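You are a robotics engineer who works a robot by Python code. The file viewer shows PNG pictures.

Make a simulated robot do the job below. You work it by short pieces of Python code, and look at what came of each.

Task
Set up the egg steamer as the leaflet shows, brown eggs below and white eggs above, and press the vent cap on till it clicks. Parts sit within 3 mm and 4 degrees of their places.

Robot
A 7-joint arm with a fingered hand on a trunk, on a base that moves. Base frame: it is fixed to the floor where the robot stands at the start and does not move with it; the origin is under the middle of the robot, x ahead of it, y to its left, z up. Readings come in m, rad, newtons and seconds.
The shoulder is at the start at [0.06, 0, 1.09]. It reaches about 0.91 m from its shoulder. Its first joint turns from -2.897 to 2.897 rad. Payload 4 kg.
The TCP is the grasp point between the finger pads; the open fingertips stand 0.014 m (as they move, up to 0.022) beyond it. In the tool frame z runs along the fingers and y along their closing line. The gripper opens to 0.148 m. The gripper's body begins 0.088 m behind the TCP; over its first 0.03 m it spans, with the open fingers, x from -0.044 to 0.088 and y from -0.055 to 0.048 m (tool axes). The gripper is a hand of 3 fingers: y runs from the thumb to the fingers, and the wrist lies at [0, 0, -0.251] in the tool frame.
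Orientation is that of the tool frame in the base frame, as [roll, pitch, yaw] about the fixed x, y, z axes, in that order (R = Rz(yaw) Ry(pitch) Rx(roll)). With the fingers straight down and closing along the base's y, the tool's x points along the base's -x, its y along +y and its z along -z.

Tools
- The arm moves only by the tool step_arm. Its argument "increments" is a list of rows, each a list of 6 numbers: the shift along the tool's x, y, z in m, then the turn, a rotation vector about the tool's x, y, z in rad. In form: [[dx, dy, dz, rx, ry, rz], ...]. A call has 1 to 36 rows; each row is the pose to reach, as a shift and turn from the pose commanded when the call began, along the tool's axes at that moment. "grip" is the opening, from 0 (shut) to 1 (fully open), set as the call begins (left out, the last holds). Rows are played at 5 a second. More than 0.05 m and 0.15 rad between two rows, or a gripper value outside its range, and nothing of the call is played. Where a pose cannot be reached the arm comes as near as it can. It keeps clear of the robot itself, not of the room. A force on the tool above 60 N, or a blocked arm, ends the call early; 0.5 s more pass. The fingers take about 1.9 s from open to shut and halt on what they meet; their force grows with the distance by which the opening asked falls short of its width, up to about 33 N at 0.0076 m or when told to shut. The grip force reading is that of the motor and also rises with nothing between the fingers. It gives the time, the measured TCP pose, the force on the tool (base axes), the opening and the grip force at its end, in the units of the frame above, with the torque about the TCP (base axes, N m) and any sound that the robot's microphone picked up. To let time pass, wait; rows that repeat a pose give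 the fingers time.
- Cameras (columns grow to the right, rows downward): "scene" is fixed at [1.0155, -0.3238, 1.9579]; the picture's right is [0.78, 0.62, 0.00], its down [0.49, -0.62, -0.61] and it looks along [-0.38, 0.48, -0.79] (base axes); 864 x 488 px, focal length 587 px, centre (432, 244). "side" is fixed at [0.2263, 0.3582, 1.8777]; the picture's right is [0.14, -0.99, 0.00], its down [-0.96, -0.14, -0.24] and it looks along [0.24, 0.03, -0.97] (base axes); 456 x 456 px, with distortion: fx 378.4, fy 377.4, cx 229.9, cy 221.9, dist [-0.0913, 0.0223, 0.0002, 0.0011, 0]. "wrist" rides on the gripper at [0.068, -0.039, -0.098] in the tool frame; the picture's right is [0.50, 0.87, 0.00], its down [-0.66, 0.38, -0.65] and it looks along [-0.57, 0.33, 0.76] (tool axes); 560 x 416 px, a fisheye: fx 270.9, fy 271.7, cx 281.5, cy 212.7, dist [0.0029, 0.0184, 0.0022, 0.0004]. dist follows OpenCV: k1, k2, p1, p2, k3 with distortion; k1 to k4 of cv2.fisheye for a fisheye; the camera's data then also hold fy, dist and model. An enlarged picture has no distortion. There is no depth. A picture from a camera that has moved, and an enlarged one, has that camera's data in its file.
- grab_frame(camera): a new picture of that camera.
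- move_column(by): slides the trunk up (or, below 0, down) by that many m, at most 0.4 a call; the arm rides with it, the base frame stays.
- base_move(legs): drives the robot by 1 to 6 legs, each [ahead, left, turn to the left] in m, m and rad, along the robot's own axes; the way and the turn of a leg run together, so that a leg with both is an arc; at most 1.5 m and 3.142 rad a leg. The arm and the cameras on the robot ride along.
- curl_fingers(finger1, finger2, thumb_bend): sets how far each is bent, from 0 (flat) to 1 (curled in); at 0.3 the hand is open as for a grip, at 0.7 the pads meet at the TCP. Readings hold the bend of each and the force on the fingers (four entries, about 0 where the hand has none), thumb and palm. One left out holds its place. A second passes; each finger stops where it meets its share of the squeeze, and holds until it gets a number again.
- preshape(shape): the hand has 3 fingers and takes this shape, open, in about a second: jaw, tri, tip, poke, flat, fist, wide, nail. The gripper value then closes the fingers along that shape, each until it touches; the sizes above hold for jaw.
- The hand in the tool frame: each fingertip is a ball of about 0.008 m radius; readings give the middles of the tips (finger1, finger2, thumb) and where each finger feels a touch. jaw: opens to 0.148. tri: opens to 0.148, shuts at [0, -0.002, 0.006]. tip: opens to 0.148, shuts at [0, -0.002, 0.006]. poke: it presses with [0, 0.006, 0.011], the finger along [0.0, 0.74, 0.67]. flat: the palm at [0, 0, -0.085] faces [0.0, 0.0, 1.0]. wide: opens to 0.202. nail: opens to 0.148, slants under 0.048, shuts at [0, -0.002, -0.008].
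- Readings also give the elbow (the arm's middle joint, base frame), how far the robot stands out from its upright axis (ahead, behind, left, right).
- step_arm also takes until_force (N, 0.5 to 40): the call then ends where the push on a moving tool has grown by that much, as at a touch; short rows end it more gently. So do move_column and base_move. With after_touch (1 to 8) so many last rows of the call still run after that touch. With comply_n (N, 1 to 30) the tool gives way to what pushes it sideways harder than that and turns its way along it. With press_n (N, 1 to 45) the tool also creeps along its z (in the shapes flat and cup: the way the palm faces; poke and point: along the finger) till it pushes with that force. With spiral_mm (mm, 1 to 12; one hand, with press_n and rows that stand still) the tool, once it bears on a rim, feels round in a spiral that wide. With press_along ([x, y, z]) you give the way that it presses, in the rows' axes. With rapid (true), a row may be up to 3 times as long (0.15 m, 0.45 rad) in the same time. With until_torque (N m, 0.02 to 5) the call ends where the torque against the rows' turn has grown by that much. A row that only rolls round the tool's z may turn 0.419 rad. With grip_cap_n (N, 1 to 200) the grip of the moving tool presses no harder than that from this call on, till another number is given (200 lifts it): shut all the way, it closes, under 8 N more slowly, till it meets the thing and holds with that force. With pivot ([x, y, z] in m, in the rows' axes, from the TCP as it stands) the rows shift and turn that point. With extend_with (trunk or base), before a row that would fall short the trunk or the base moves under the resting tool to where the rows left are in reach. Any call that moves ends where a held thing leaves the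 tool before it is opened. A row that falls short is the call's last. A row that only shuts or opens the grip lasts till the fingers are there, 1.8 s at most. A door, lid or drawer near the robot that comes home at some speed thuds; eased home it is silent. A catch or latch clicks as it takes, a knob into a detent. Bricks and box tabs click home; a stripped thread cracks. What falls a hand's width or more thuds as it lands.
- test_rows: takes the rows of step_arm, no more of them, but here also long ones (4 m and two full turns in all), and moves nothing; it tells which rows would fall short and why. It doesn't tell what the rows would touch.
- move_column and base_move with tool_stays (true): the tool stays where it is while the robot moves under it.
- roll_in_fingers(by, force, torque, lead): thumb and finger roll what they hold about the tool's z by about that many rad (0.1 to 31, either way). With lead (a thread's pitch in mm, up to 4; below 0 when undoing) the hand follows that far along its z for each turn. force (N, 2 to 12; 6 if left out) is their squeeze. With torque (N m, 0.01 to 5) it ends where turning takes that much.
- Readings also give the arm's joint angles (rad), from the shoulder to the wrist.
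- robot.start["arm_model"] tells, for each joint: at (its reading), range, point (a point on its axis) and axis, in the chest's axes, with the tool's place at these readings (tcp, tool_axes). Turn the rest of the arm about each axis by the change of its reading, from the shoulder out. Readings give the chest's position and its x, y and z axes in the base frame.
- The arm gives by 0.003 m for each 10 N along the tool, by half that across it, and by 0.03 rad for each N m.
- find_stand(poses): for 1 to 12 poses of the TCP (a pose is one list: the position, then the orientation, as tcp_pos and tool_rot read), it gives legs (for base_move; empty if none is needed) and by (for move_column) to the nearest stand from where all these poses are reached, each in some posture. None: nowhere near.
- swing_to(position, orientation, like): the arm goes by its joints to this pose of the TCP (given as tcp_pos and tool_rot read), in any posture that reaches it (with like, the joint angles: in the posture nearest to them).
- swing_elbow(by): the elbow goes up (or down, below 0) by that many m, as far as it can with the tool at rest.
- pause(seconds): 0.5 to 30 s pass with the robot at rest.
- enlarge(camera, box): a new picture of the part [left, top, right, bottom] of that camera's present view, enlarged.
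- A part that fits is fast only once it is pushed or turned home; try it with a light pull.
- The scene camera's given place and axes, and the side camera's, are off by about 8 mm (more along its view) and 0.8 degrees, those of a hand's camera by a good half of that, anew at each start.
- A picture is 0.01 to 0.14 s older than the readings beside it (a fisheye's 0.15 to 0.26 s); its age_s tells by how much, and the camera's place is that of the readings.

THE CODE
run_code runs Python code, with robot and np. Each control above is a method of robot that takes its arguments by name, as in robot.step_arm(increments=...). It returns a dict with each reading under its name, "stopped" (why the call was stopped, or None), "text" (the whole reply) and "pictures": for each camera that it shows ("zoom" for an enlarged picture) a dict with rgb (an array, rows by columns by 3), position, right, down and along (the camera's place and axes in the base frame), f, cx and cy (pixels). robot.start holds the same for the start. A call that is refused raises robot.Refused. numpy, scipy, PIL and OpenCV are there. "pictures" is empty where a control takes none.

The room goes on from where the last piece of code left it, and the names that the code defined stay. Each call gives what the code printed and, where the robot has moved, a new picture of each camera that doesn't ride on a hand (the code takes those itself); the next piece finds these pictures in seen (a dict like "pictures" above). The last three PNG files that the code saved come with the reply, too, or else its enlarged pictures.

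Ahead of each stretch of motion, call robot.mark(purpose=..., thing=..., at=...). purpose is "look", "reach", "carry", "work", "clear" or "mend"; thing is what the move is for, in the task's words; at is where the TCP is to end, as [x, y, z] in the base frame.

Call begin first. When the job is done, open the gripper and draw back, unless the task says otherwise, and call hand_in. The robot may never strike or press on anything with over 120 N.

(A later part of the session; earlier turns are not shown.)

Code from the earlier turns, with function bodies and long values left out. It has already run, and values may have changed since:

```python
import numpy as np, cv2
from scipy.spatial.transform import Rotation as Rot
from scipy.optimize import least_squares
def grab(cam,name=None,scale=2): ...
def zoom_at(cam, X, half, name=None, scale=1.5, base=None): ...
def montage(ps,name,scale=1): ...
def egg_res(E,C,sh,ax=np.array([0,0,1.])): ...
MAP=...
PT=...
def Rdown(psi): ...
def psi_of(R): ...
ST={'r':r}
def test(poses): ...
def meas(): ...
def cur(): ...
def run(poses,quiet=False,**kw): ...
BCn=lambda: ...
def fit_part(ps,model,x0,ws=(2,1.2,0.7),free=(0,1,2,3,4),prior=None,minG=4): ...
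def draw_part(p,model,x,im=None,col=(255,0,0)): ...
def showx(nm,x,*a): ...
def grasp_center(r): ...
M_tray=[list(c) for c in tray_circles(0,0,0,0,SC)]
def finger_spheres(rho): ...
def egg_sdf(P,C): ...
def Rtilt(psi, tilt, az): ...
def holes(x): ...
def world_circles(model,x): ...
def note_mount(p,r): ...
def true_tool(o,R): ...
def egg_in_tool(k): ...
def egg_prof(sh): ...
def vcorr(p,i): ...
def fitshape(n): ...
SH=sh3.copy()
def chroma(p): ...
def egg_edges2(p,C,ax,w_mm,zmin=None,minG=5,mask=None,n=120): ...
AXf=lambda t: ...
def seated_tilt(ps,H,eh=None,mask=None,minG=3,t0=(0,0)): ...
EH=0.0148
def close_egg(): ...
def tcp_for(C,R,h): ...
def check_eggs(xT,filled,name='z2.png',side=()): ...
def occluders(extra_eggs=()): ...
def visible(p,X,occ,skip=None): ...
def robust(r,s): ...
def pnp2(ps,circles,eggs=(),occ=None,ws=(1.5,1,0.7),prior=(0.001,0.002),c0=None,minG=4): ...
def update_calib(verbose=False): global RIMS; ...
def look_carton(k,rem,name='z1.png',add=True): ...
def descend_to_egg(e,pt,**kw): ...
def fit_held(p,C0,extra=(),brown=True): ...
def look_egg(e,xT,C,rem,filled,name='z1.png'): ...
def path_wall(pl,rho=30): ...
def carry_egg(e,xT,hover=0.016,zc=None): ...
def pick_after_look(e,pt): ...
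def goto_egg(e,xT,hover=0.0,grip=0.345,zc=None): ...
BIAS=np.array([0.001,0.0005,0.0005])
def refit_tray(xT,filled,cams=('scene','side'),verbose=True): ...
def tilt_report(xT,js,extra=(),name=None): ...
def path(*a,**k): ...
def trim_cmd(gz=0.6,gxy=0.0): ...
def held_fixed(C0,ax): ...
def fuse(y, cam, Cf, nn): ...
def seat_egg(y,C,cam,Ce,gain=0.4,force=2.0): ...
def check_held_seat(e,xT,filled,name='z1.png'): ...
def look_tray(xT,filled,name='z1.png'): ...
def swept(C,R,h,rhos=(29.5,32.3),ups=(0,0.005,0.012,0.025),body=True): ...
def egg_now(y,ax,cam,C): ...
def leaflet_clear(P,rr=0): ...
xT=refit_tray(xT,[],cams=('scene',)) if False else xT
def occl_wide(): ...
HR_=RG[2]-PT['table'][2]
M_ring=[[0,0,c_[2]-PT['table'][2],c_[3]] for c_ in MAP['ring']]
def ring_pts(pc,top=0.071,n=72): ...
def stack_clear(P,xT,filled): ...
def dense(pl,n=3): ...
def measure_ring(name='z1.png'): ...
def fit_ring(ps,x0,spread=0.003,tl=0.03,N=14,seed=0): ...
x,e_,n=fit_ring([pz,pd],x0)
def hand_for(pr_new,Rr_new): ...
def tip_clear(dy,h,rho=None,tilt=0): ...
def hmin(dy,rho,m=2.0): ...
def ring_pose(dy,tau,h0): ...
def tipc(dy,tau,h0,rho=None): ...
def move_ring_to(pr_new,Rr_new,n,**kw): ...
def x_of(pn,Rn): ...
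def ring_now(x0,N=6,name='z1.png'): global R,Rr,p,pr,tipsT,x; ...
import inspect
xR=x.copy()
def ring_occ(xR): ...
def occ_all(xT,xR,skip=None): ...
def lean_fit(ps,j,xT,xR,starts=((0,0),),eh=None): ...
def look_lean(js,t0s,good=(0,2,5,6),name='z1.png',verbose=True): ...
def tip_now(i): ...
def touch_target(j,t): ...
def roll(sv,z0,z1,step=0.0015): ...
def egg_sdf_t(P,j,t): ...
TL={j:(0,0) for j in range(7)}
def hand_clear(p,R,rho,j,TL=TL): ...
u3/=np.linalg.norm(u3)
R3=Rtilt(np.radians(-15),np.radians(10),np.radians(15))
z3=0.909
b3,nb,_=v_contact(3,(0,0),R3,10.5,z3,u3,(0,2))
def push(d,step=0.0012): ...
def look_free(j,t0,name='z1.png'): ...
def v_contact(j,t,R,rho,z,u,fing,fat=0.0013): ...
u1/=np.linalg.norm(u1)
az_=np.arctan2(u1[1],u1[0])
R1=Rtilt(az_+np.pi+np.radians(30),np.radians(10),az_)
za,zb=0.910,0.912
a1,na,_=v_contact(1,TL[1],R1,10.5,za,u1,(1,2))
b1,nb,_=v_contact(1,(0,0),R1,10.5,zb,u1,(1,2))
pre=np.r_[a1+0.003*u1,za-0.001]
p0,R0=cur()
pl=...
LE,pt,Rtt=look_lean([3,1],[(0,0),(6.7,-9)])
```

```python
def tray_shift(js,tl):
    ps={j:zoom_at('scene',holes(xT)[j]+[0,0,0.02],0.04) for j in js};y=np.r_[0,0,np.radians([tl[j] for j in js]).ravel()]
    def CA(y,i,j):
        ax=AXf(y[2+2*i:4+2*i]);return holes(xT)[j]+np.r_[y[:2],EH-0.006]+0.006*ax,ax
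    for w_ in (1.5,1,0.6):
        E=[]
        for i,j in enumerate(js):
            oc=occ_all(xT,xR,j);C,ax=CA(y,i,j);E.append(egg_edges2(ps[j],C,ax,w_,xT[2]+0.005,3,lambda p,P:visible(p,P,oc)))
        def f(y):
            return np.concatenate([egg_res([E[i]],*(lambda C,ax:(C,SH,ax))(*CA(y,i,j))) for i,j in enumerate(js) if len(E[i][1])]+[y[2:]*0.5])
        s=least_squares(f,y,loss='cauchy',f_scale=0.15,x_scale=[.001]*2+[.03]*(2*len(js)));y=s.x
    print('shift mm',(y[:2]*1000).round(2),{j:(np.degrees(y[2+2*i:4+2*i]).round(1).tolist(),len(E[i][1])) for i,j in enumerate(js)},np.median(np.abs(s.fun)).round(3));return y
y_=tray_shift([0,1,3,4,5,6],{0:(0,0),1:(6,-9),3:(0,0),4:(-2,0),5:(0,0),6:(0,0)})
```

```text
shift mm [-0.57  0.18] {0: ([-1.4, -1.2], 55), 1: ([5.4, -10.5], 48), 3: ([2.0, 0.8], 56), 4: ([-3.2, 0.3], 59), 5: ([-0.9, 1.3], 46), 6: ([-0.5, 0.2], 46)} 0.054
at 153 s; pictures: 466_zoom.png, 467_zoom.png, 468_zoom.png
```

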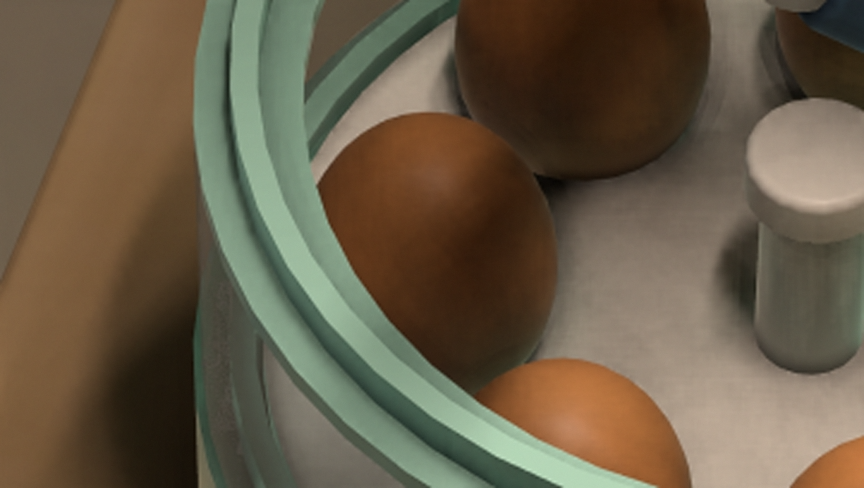

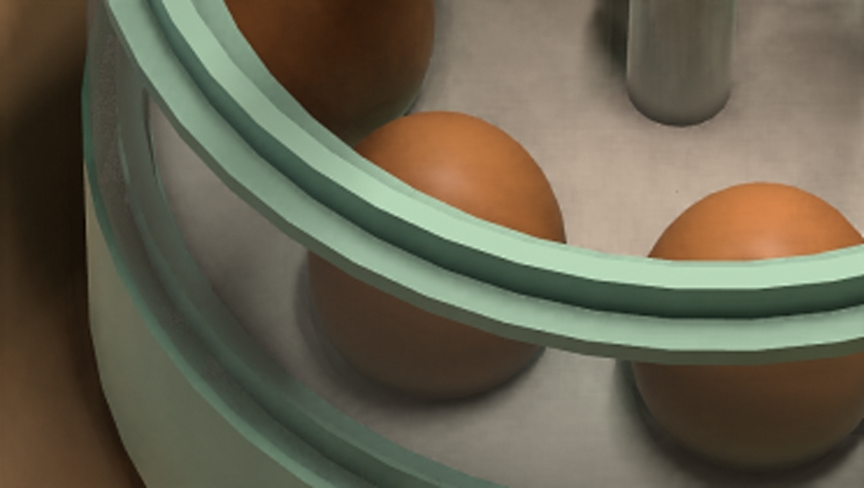

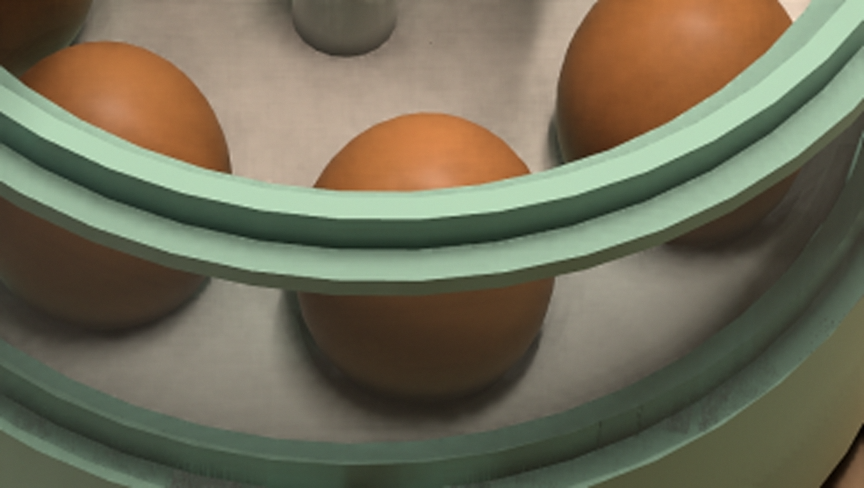

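```python
xT[:2]+=y_[:2];Es=[holes(xT)[j]+[0,0,EH] for j in range(7)];TL[1]=(6,-9.5)
a1,na,_=v_contact(1,TL[1],R1,10.5,za,u1,(1,2));b1,nb,_=v_contact(1,(0,0),R1,10.5,zb,u1,(1,2))
A=np.r_[a1,za];B=np.r_[b1,zb];print(A,B)
bias=np.array([-0.0005,0.0004,-0.0007]) # true - commanded
pre=A-(B-A)*0.55;p0,R0=cur()
robot.mark(purpose='mend',thing='brown egg',at=list(map(float,B)))
pl=[(np.r_[pre[:2],z]-bias,R1) for z in (0.921,0.914,0.9105)]+[(A+(B-A)*s_-bias,R1) for s_ in (-0.55,-0.3,-0.05,0.15,0.35,0.5,0.65,0.65)]
r=run(pl,until_force=4);print('meas-A',((meas()[0]-A)*1000).round(1),'B-A',((B-A)*1000).round(1))
LE,pt,Rtt=look_lean([1],[(3,-4)],good=(0,2,3,4,5,6));print('true-A',((pt-A)*1000).round(1))
```

```text
[0.52021829 0.42766177 0.91      ] [0.52425459 0.43035328 0.912     ]
t=155.4 tcp=[0.5213, 0.4281, 0.9116] rot=[-3.048, 0.15, -1.973] F=[-0.3, 0.9, -0.2] open=0.0045 gf=0.1 ff=[0.0, 0.2, 0.0, 0.0, 0.1, 0.0] stop=None
   joints allow a turn about the tool's z of: [6.109, -1.92]
   err mm [-2.  -0.9 -0.4] mrad [-3. -5. -2.]
meas-A [1.1 0.4 1.6] B-A [4.  2.7 2. ]
pnp [0. 0. 0. 0. 0. 0.] 0.112 443 true-meas [ 0.7 -0.2 -1.2]
egg 1 scene [ 5.2 -7.4] [35] wrist [ 3.8 -5.8] [22] both [  6.7 -10.4] [-0.23  0.34  0.02  0.15  0.16] [34, 21] 0.055
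true-A [1.8 0.2 0.4]
at 155 s; pictures: scene, side, z1.png
```

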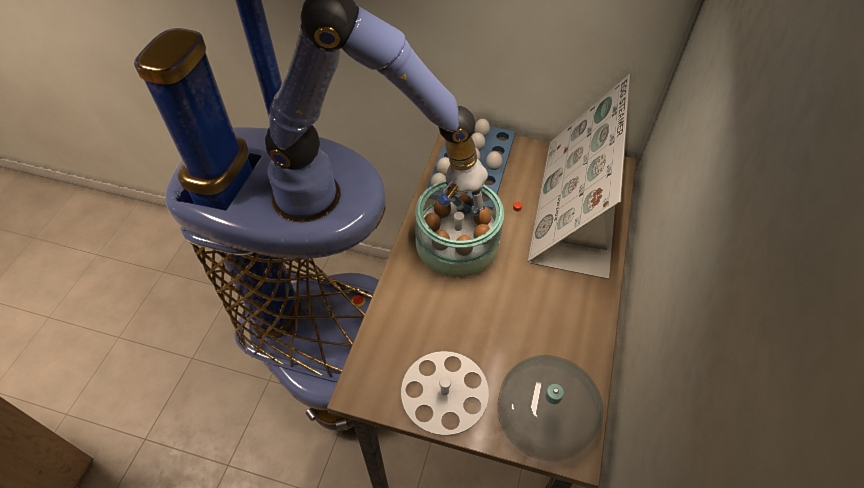

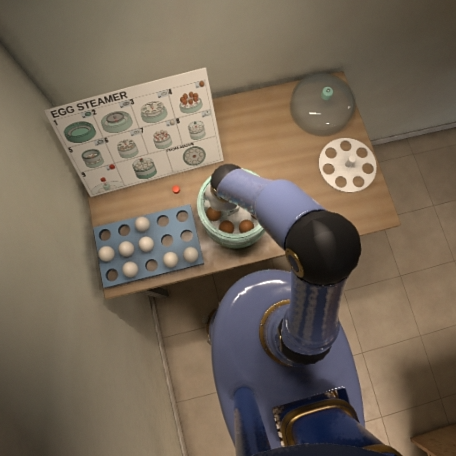

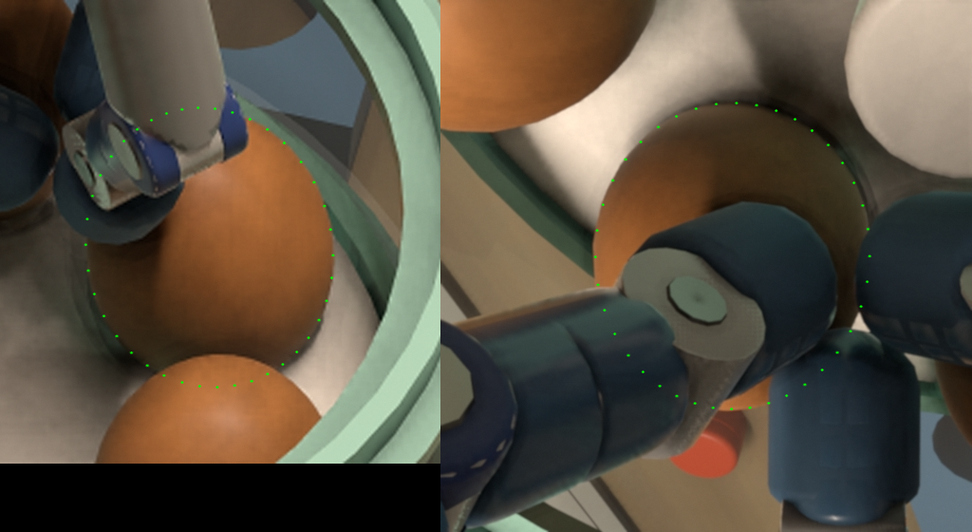

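```python
b1,nb,_=v_contact(1,(0,0),R1,10.5,0.9127,u1,(1,2));B=np.r_[b1,0.9127];now=0.6*meas()[0]+0.4*pt;print((B-now)*1000)
r=push((B-now)*0.95,step=0.001)
LE,pt,Rtt=look_lean([1],[(2,-3)],good=(0,2,3,4,5,6));print('true-B',((pt-B)*1000).round(1),'meas-B',((meas()[0]-B)*1000).round(1))
```

```text
[3.32178977 2.80730208 1.59086076]
moved [2.6 4.2 0.8] F [-0.8, -0.2, 1.2] ff [0.1, 0.2, 0.1, 0.0, 1.3, 0.1] None ['touch: [-, -, [-0.0052, -0.0117, 0.0155]]']
pnp [0. 0. 0. 0. 0. 0.] 0.097 414 true-meas [ 1.3 -1.1  1.6]
egg 1 scene [ 1.4 -1.2] [34] wrist [-1.7 -2.1] [20] both [ 2.1 -3.4] [-0.01  0.42 -0.12  0.04  0.01] [35, 18] 0.044
true-B [0.3 0.3 1.3] meas-B [-1.   1.5 -0.3]
at 157 s; pictures: scene, side, z1.png
```

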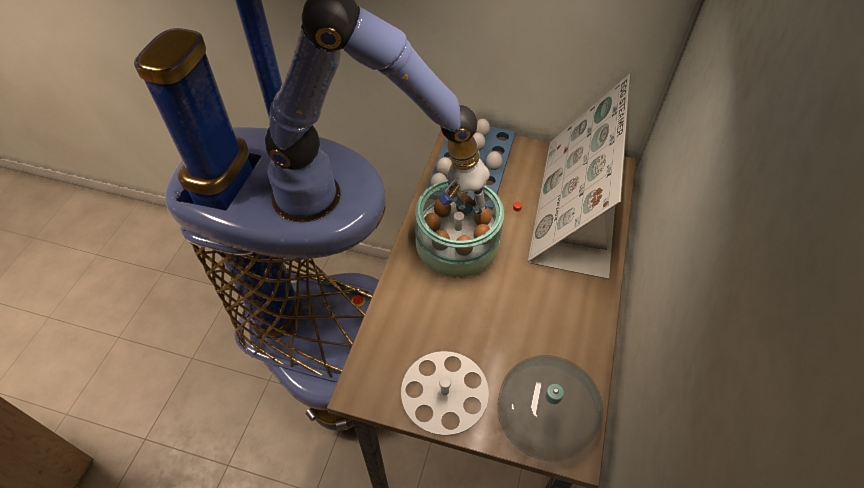

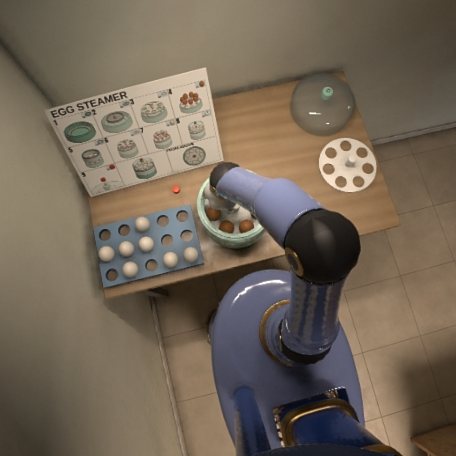

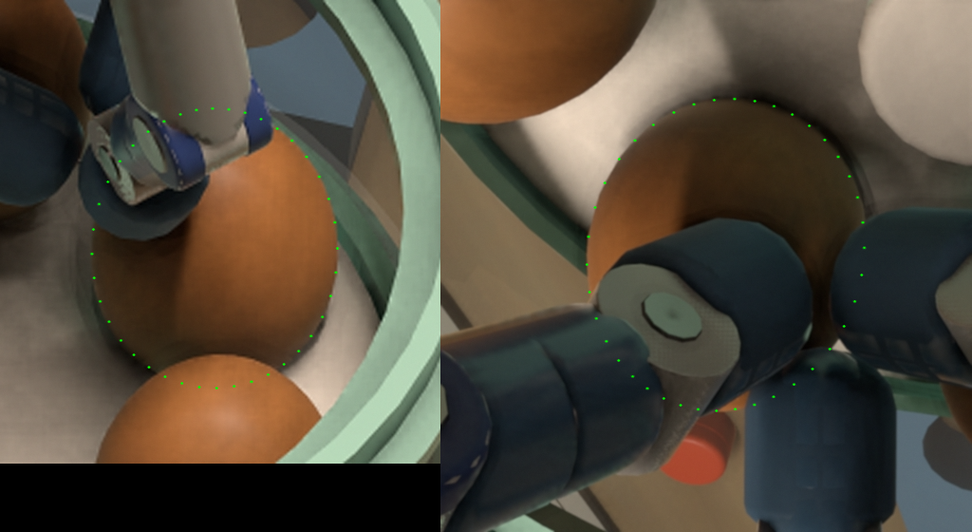

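```python
p0,R0=cur();Rn=Rdown(np.radians(66));tg=np.r_[xR[:2],0.945]
robot.mark(purpose='reach',thing='ring',at=list(map(float,tg)))
rv=Rot.from_matrix(Rn@R0.T).as_rotvec()
r=run([(p0+np.r_[u1*0.002,0.006],R0),(p0+np.r_[u1*0.004,0.016],R0)],quiet=True) if False else None
pl=[(p0+np.r_[u1*0.002,0.007],R0),(p0+np.r_[u1*0.004,0.018],R0)]
q=pl[-1][0]
for s_,z in ((0.25,0.941),(0.55,0.946),(0.82,0.946),(0.97,0.945),(1,0.945),(1,0.945)):
    pl.append((np.r_[q[:2]+s_*(tg[:2]-q[:2]),z],Rot.from_rotvec(s_*rv).as_matrix()@R0))
for k,(p_,R_) in enumerate(pl): print(k,hand_clear(p_,R_,min(69,10.5+8*(k+1)),-1),end=';')
```

```text
0 {'ring': 3.8, 'others': 7.7, 'knob': 7.8};1 {'ring': 8.1, 'others': 20.6, 'knob': 11.5};2 {'ring': 16.6, 'others': 28.3, 'knob': 15.4};3 {'ring': 22.6, 'others': 31.2, 'knob': 24.6};4 {'ring': 23.9, 'others': 27.7, 'knob': 35.3};5 {'ring': 21.1, 'others': 24.4, 'knob': 45.4};6 {'ring': 15.7, 'others': 24.4, 'knob': 52.9};7 {'ring': 14.0, 'others': 24.6, 'knob': 55.1};
at 157 s; pictures: none, as the robot has not moved
```

```python
r=run(pl[:2],quiet=True);r=run(pl[2:],grip=0.82);print(r['fingertips'])
TL={j:(0,0) for j in range(7)};TL[4]=(-3,0)
y_=tray_shift(list(range(7)),TL)
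LE,pt,Rtt=look_lean([1,3,4],[(0,0),(0,0),(-3,0)]);print('true-cmd',((pt-cur()[0])*1000).round(1))
pz=ring_now(xR,name='z2.png')
```

```text
t=159.3 tcp=[0.5095, 0.3918, 0.943] rot=[-3.138, 0.002, -1.991] F=[0.6, -0.7, 0.2] open=0.1182 gf=0.0 ff=[0.0, 0.0, 0.0, 0.0, 0.1, 0.1] stop=None
   joints allow a turn about the tool's z of: [6.109, -1.92]
   err mm [-3.3  0.8 -2. ] mrad [ 0. -4. -1.]
[[0.0582, 0.0348, 0.0058], [-0.0594, 0.0338, 0.0058], [0.0003, -0.068, 0.0066]]
shift mm [ 0.29 -0.11] {0: ([-1.8, -2.4], 36), 1: ([0.2, -3.2], 43), 2: ([1.6, -3.3], 39), 3: ([0.4, -0.5], 63), 4: ([-3.3, -0.9], 58), 5: ([-1.4, 0.1], 46), 6: ([-1.5, -0.6], 47)} 0.057
pnp [0. 0. 0. 0. 0. 0.] 0.118 585 true-meas [ 1.  -0.4  0.4]
egg 1 scene [ 1.2 -2.3] [43] wrist [ 0.1 -1.3] [80] both [ 1.5 -2. ] [-0.11  0.51 -0.18 -0.1   0.13] [43, 80] 0.044
egg 3 scene [0.6 0.2] [61] wrist [-0.9  0.1] [81] both [-0.9 -0.4] [ 0.03  0.03 -0.44  0.02  0.1 ] [65, 80] 0.067
egg 4 scene [-2.3 -0.5] [57] wrist [-2.8 -0.2] [97] both [-1.5  0.2] [-0.16  0.47 -0.25  0.01  0.13] [57, 95] 0.058
true-cmd [-2.3  0.4 -1.6]
ring bottom xy-base mm [-0.24  2.37] z 0.8596 tilt deg [-0.03  0.16] yaw 0.0 0.11 776 tilt 0.16 lean az 10.0 low point over ledge mm 0.9
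tip clearance [23.3 27.  26.3]
at 159 s; pictures: scene, side, z1.png, z2.png
```

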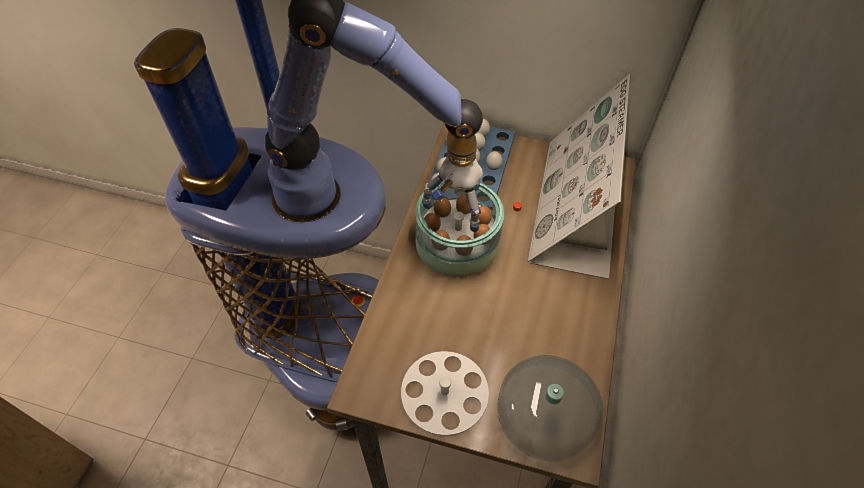

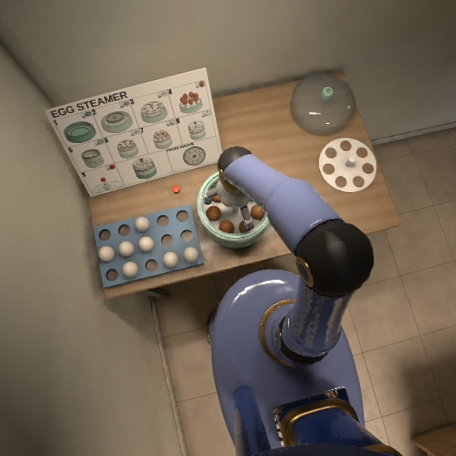

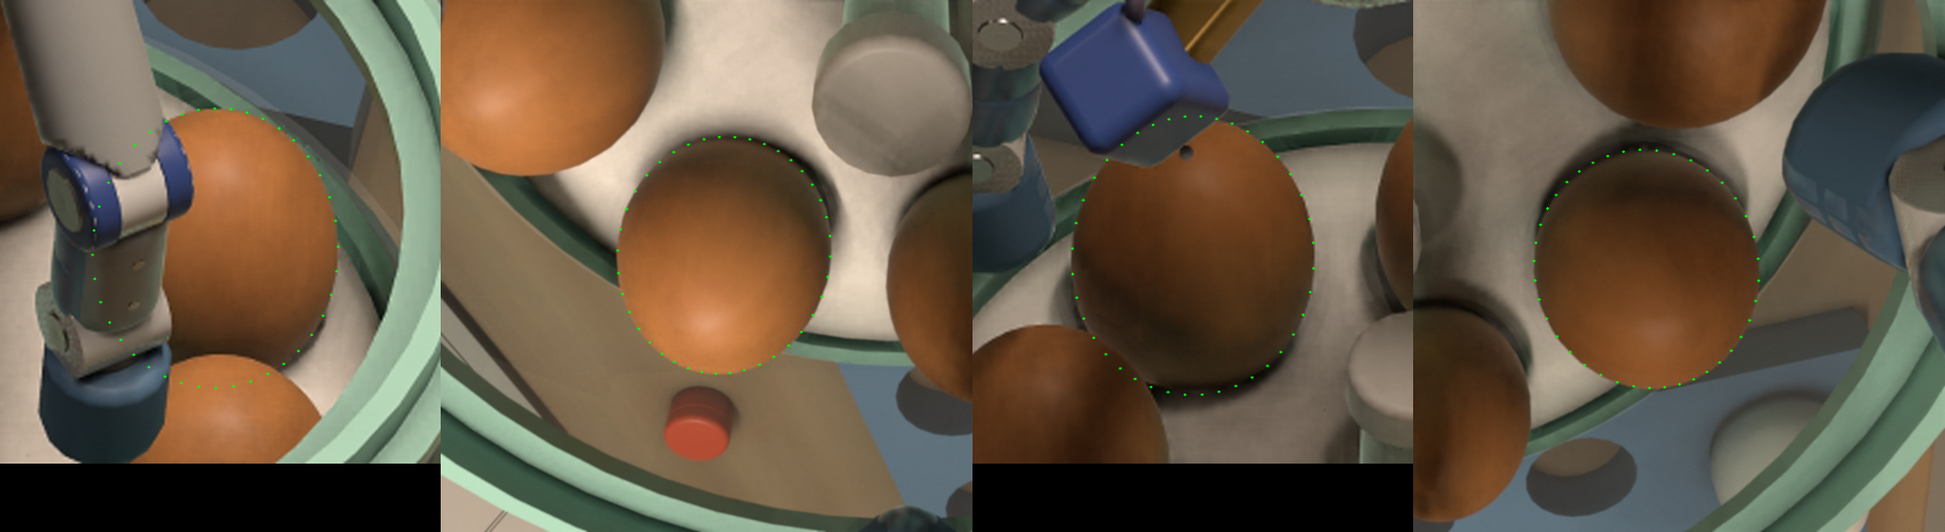

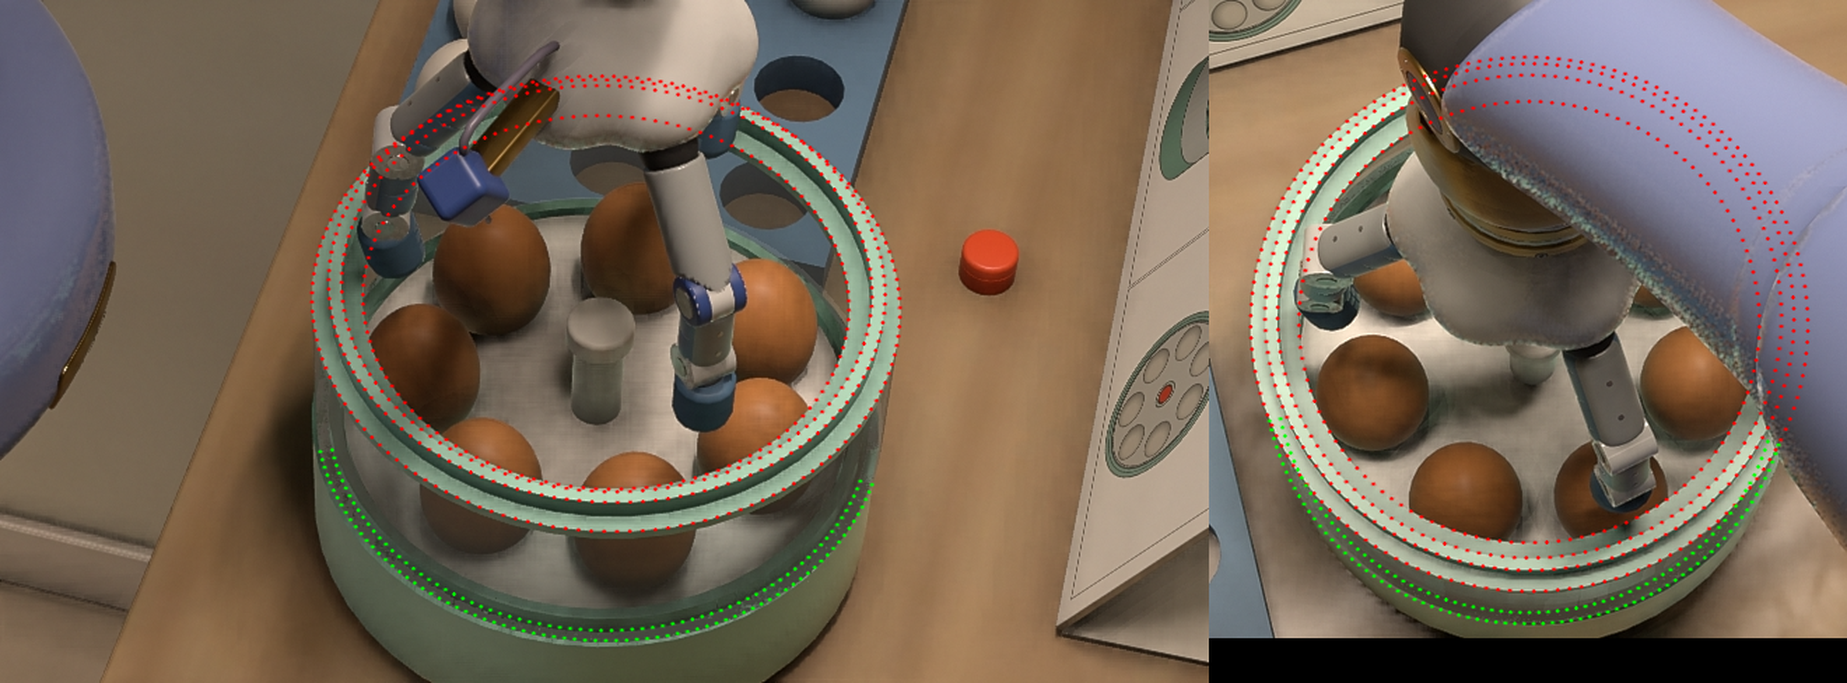

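```python
ST['cmd']=(cur()[0]+np.array([-0.0025,0.0005,-0.0017]),cur()[1])
un=BCn()-xR[:2];dn=np.linalg.norm(un);un/=dn;print(np.degrees(np.arctan2(un[1],un[0])),dn)
end=np.r_[xR[:2]+un*(0.0108+0.0017),0.928]
robot.mark(purpose='work',thing='ring',at=list(map(float,end)))
pl=[(np.r_[xR[:2]+un*d_,z],Rn) for d_,z in ((0.001,0.938),(0.003,0.932),(0.0055,0.929),(0.008,0.928),(0.0098,0.928),(0.0112,0.928),(0.0125,0.928))]
r=run(pl,until_force=3)
pz=ring_now(xR+np.r_[un*0.001,0,0,0,0],name='z2.png')
```

```text
-84.16127908244468 0.00242644484917096
t=161.2 tcp=[0.5141, 0.3791, 0.9299] rot=[-3.137, 0.004, -1.991] F=[1.1, 0.1, 0.4] open=0.1195 gf=0.0 ff=[0.5, 0.0, 0.0, 0.0, 0.0, 0.1] stop=None
   touch: [[0.0676, 0.0344, 0.007], -, -]
   joints allow a turn about the tool's z of: [6.283, -1.745]
   err mm [0.  0.5 1.9] mrad [ 2. -6. -1.]
ring bottom xy-base mm [-0.26  2.4 ] z 0.8596 tilt deg [-0.02  0.17] yaw 0.0 0.113 801 tilt 0.17 lean az 7.0 low point over ledge mm 0.9
tip clearance [11.4 15.1 12.9]
at 161 s; pictures: scene, side, z2.png
```

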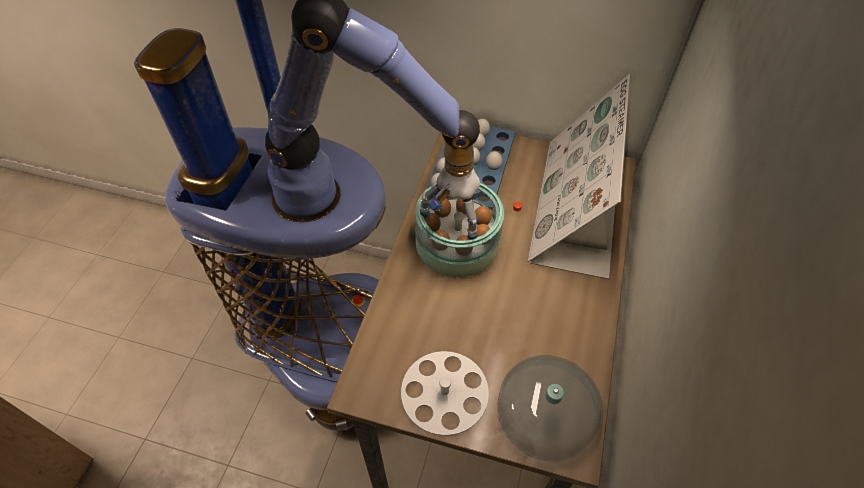

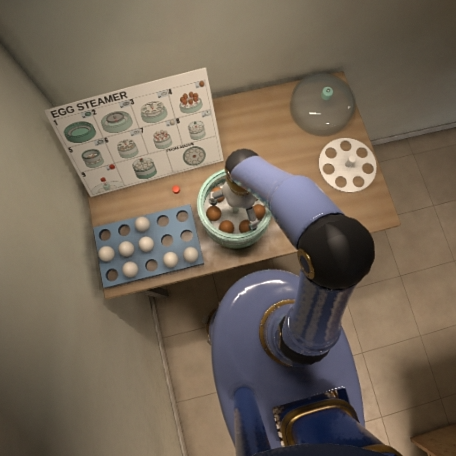

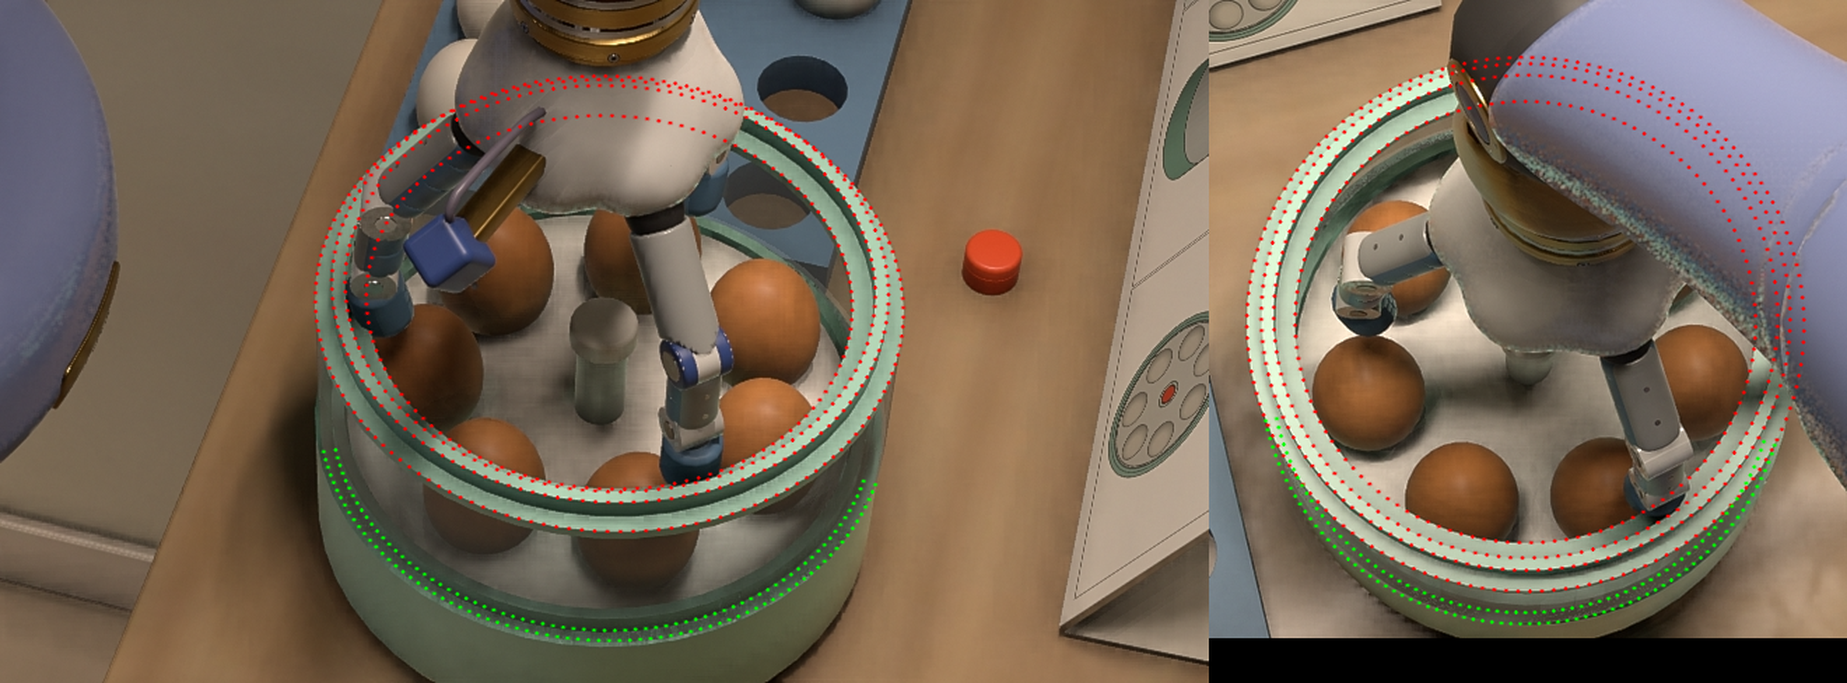

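```python
r=push(np.r_[un*0.003+[0.0005,0],-0.001],step=0.001)
pz=ring_now(xR+np.r_[un*0.0015,0,0,0,0],name='z2.png')
```

```text
moved [ 1.  -4.9 -2.5] F [-0.3, 1.6, -0.8] ff [0.5, 0.0, 0.0, 0.1, 0.7, 0.0] None ['touch: [[0.0682, 0.0339, 0.0074], -, [0.0059, -0.0759, 0.0058]]']
ring bottom xy-base mm [ 0.06 -1.1 ] z 0.8596 tilt deg [-0.05  0.13] yaw 0.0 0.087 802 tilt 0.14 lean az 20.0 low point over ledge mm 1.0
tip clearance [11.1 13.6 10.9]
at 162 s; pictures: scene, side, z2.png
```

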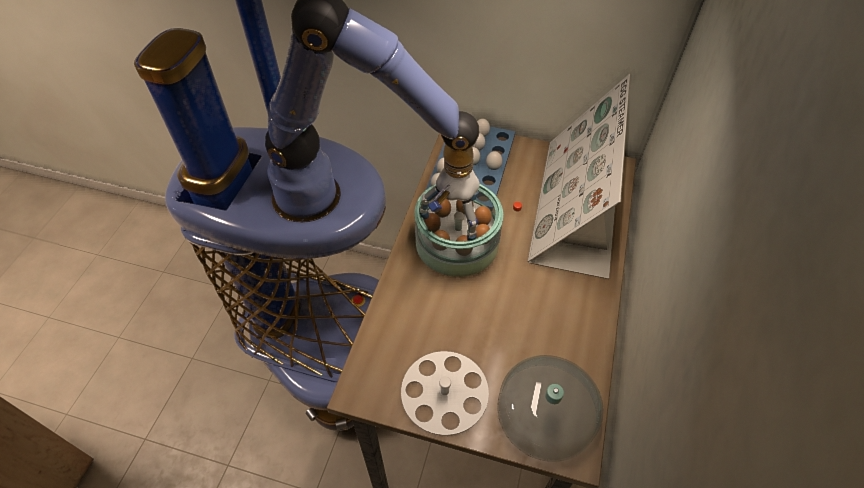

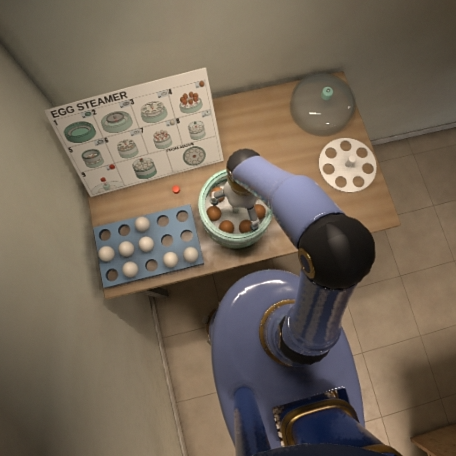

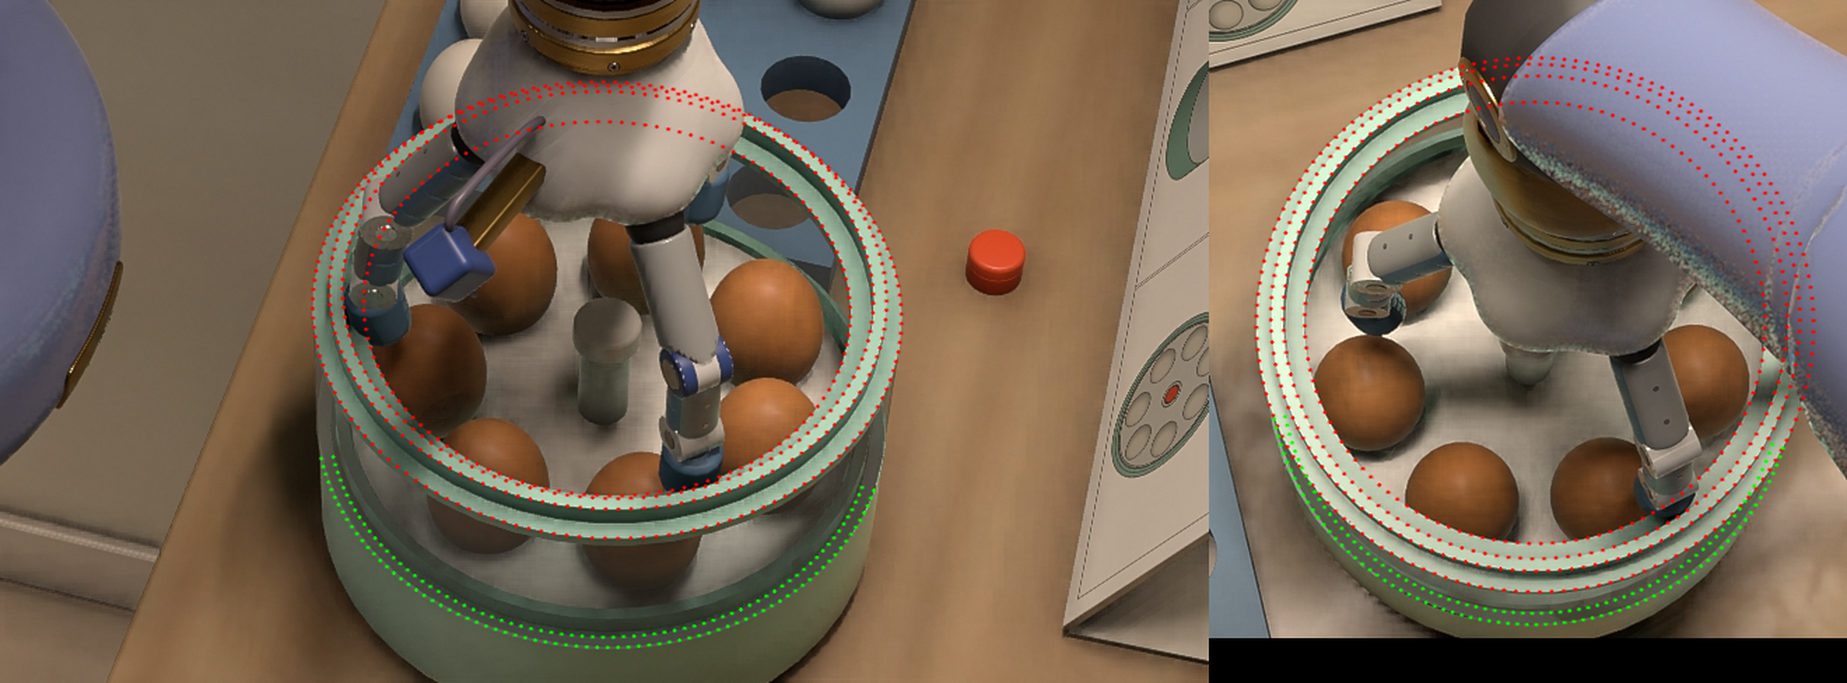

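```python
xR=x.copy();RING=world_circles(M_ring,xR);xT_low=xT.copy();Es_low=list(Es)
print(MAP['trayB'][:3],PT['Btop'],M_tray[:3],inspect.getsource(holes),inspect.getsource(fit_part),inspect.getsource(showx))
cB=MAP['trayB'][0];hb=MAP['trayB'][1];print(len(MAP['trayB']),[np.degrees(np.arctan2(h[1]-cB[1],h[0]-cB[0])).round(1) for h in MAP['trayB'][1:]])
print(xT, np.degrees(xT[5]))
ps=[zoom_at(cm,np.r_[cB[:3]],0.105) for cm in ('scene','side')]
x0=np.r_[cB[:3],0,0,xT[5]]
xB,e_,n=fit_part(ps,M_tray,x0,ws=(3,1.5,0.7),prior=[.03,.03,.003,.01,.01,.3]);print(xB.round(4),np.degrees(xB[3:]).round(2),e_,n)
montage([draw_part(q,M_tray,xB) for q in ps],'z1.png',1.3)
```

```text
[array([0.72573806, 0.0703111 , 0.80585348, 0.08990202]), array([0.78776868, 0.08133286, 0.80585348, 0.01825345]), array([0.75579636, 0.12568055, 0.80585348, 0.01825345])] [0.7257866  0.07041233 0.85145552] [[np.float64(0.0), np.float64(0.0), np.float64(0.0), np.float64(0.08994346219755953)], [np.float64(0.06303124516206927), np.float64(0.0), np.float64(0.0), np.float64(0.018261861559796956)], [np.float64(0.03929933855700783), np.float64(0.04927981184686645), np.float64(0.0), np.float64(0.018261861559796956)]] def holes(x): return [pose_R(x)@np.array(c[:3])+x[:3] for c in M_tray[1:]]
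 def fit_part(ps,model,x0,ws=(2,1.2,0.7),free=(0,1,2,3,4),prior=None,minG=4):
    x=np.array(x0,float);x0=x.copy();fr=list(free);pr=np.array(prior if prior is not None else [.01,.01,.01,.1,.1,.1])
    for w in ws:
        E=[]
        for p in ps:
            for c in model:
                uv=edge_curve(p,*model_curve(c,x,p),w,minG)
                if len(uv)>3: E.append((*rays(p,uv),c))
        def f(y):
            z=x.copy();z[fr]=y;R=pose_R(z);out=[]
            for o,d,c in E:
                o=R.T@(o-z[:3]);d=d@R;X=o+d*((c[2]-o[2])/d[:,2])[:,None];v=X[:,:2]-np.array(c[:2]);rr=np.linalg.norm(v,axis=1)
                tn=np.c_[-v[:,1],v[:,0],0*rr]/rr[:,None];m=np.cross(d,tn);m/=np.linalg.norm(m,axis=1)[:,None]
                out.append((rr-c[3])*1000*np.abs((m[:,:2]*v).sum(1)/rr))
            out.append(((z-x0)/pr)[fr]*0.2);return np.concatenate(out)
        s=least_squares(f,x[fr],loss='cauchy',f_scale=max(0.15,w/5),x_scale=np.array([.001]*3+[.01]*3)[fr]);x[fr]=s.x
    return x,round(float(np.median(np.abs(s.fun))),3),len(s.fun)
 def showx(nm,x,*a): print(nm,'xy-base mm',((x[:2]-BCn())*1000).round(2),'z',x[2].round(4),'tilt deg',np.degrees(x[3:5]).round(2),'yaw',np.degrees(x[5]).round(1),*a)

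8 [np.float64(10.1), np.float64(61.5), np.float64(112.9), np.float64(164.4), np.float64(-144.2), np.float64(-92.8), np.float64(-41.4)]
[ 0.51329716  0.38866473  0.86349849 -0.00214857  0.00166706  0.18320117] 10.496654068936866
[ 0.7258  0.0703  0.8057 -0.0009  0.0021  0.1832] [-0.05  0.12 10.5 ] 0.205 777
at 162 s; pictures: z1.png
```

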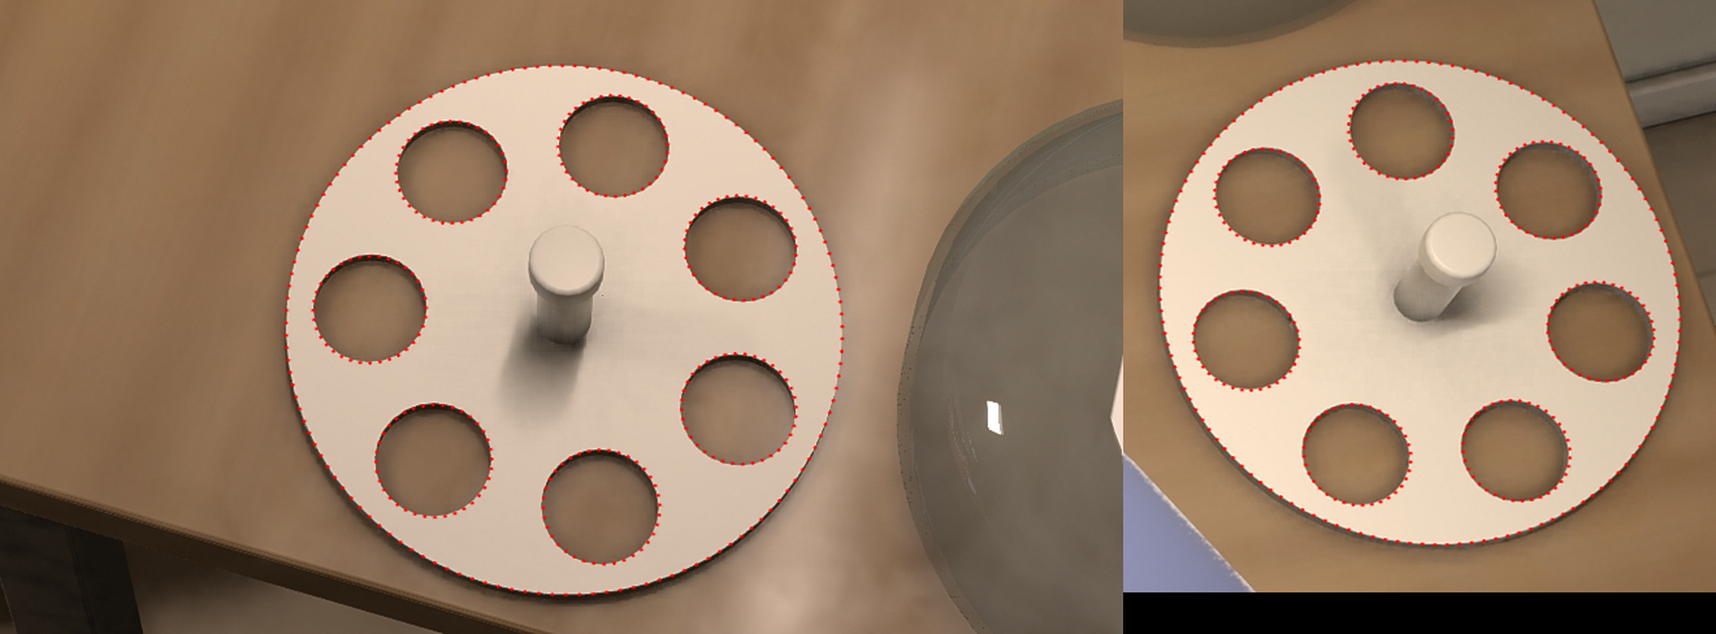

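```python
xB[5]=np.radians(10.1)
RB=Rdown(np.radians(24));gB=np.r_[xB[:2],PT['Btop'][2]-0.014]+RB@np.array([0.0002,-0.001,0]);print(BIAS,gB)
p0,R0=cur()
robot.mark(purpose='reach',thing='upper tray',at=list(map(float,gB)))
pl=[(p0+np.r_[-un*0.003,0.003],R0)]
ST['cmd_keep']=ST['cmd'];ST['cmd']=pl[0]
pl+=path([(np.r_[p0[:2]-un*0.006,0.975],None),(np.r_[gB[:2]+np.array([-0.02,0.03]),0.945],RB),(gB+[0,0,0.05],None),(gB,None)],blend=[0.025,0.05,0.02],vmax=0.045,acc=0.016)
ST['cmd']=ST['cmd_keep']
def ring_clear(pl,rhos):
    out=[]
    for k,(p_,R_) in enumerate(pl):
        S=finger_spheres(rhos(k));P=S[:,:3]@R_.T+p_;rad=np.hypot(P[:,0]-xR[0],P[:,1]-xR[1])
        out.append((np.hypot(np.maximum(np.abs(rad-0.0925)-0.009,0),np.maximum(P[:,2]-xR[2]-HR_-0.008,0))-S[:,3]).min())
    return (np.array(out)*1000).round(0)
print(len(pl),ring_clear(pl,lambda k:max(27,68-8*k)));print(np.array([p_ for p_,_ in pl]).round(3));test(pl)
```

```text
[0.001  0.0005 0.0005] [0.72605987 0.06933637 0.83745552]
17 [ -1.  11.  30.  27.  23.  21.  50.  89. 131. 169. 203. 225. 237. 239.
 239. 239. 239.]
[[0.515 0.379 0.93 ]
 [0.515 0.379 0.942]
 [0.517 0.377 0.966]
 [0.538 0.347 0.971]
 [0.561 0.312 0.968]
 [0.585 0.277 0.964]
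 [0.609 0.243 0.96 ]
 [0.632 0.208 0.957]
 [0.656 0.173 0.953]
 [0.68  0.138 0.949]
 [0.702 0.105 0.938]
 [0.718 0.082 0.911]
 [0.725 0.071 0.882]
 [0.726 0.069 0.859]
 [0.726 0.069 0.844]
 [0.726 0.069 0.838]
 [0.726 0.069 0.837]]
every row is in reach
fingertips at the last pose, as now bent (base frame): [[0.657, 0.076, 0.833], [0.767, 0.124, 0.834], [0.754, 0.006, 0.834]]
at 162 s; pictures: scene, side
```

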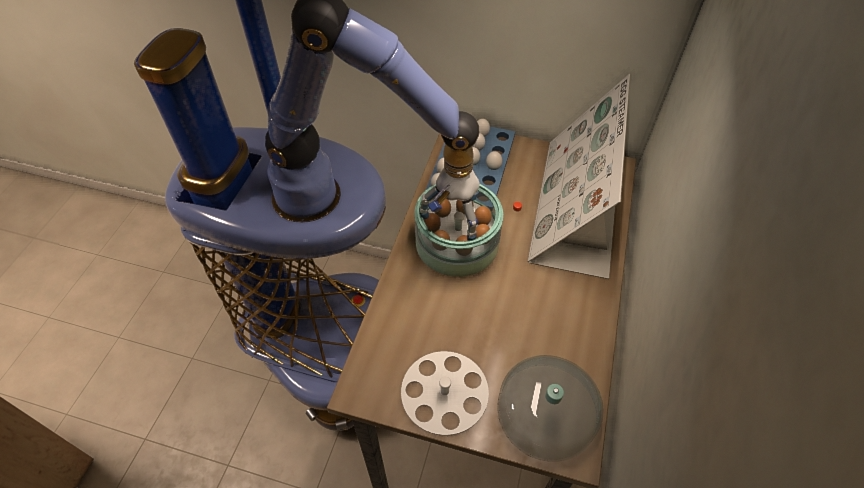

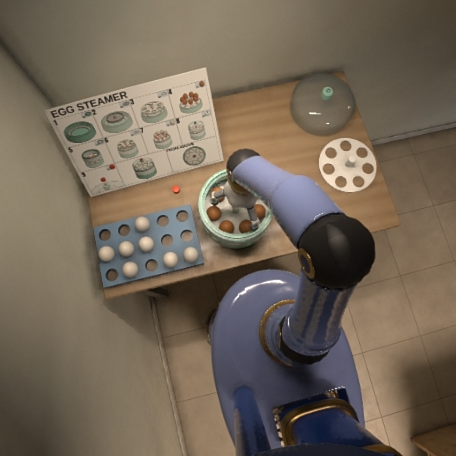

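```python
r=run(pl,grip=0.26)
gc=grasp_center(r);print(gc,((gc[0][:2]-xB[:2])*1000).round(1))
w=grab('wrist');a=zoom_at('scene',xB[:3]+[0,0,0.03],0.05);montage([w,a],'z1.png',1.3)
```

```text
t=166.1 tcp=[0.7267, 0.0688, 0.8381] rot=[-3.139, 0.004, -2.724] F=[0.8, -0.9, 0.2] open=0.0391 gf=0.1 ff=[0.0, 0.0, 0.0, 0.2, 0.0, 0.1] stop=None
   joints allow a turn about the tool's z of: [5.934, -1.396]
   err mm [ 0.6 -0.5  0.6] mrad [-1. -5. -1.]
(array([0.72642851, 0.06897551, 0.83199852]), array([0.00020138, 0.00028635, 0.0061    ]), np.float64(0.027601073712635843)) [ 0.6 -1.4]
at 166 s; pictures: scene, side, z1.png
```

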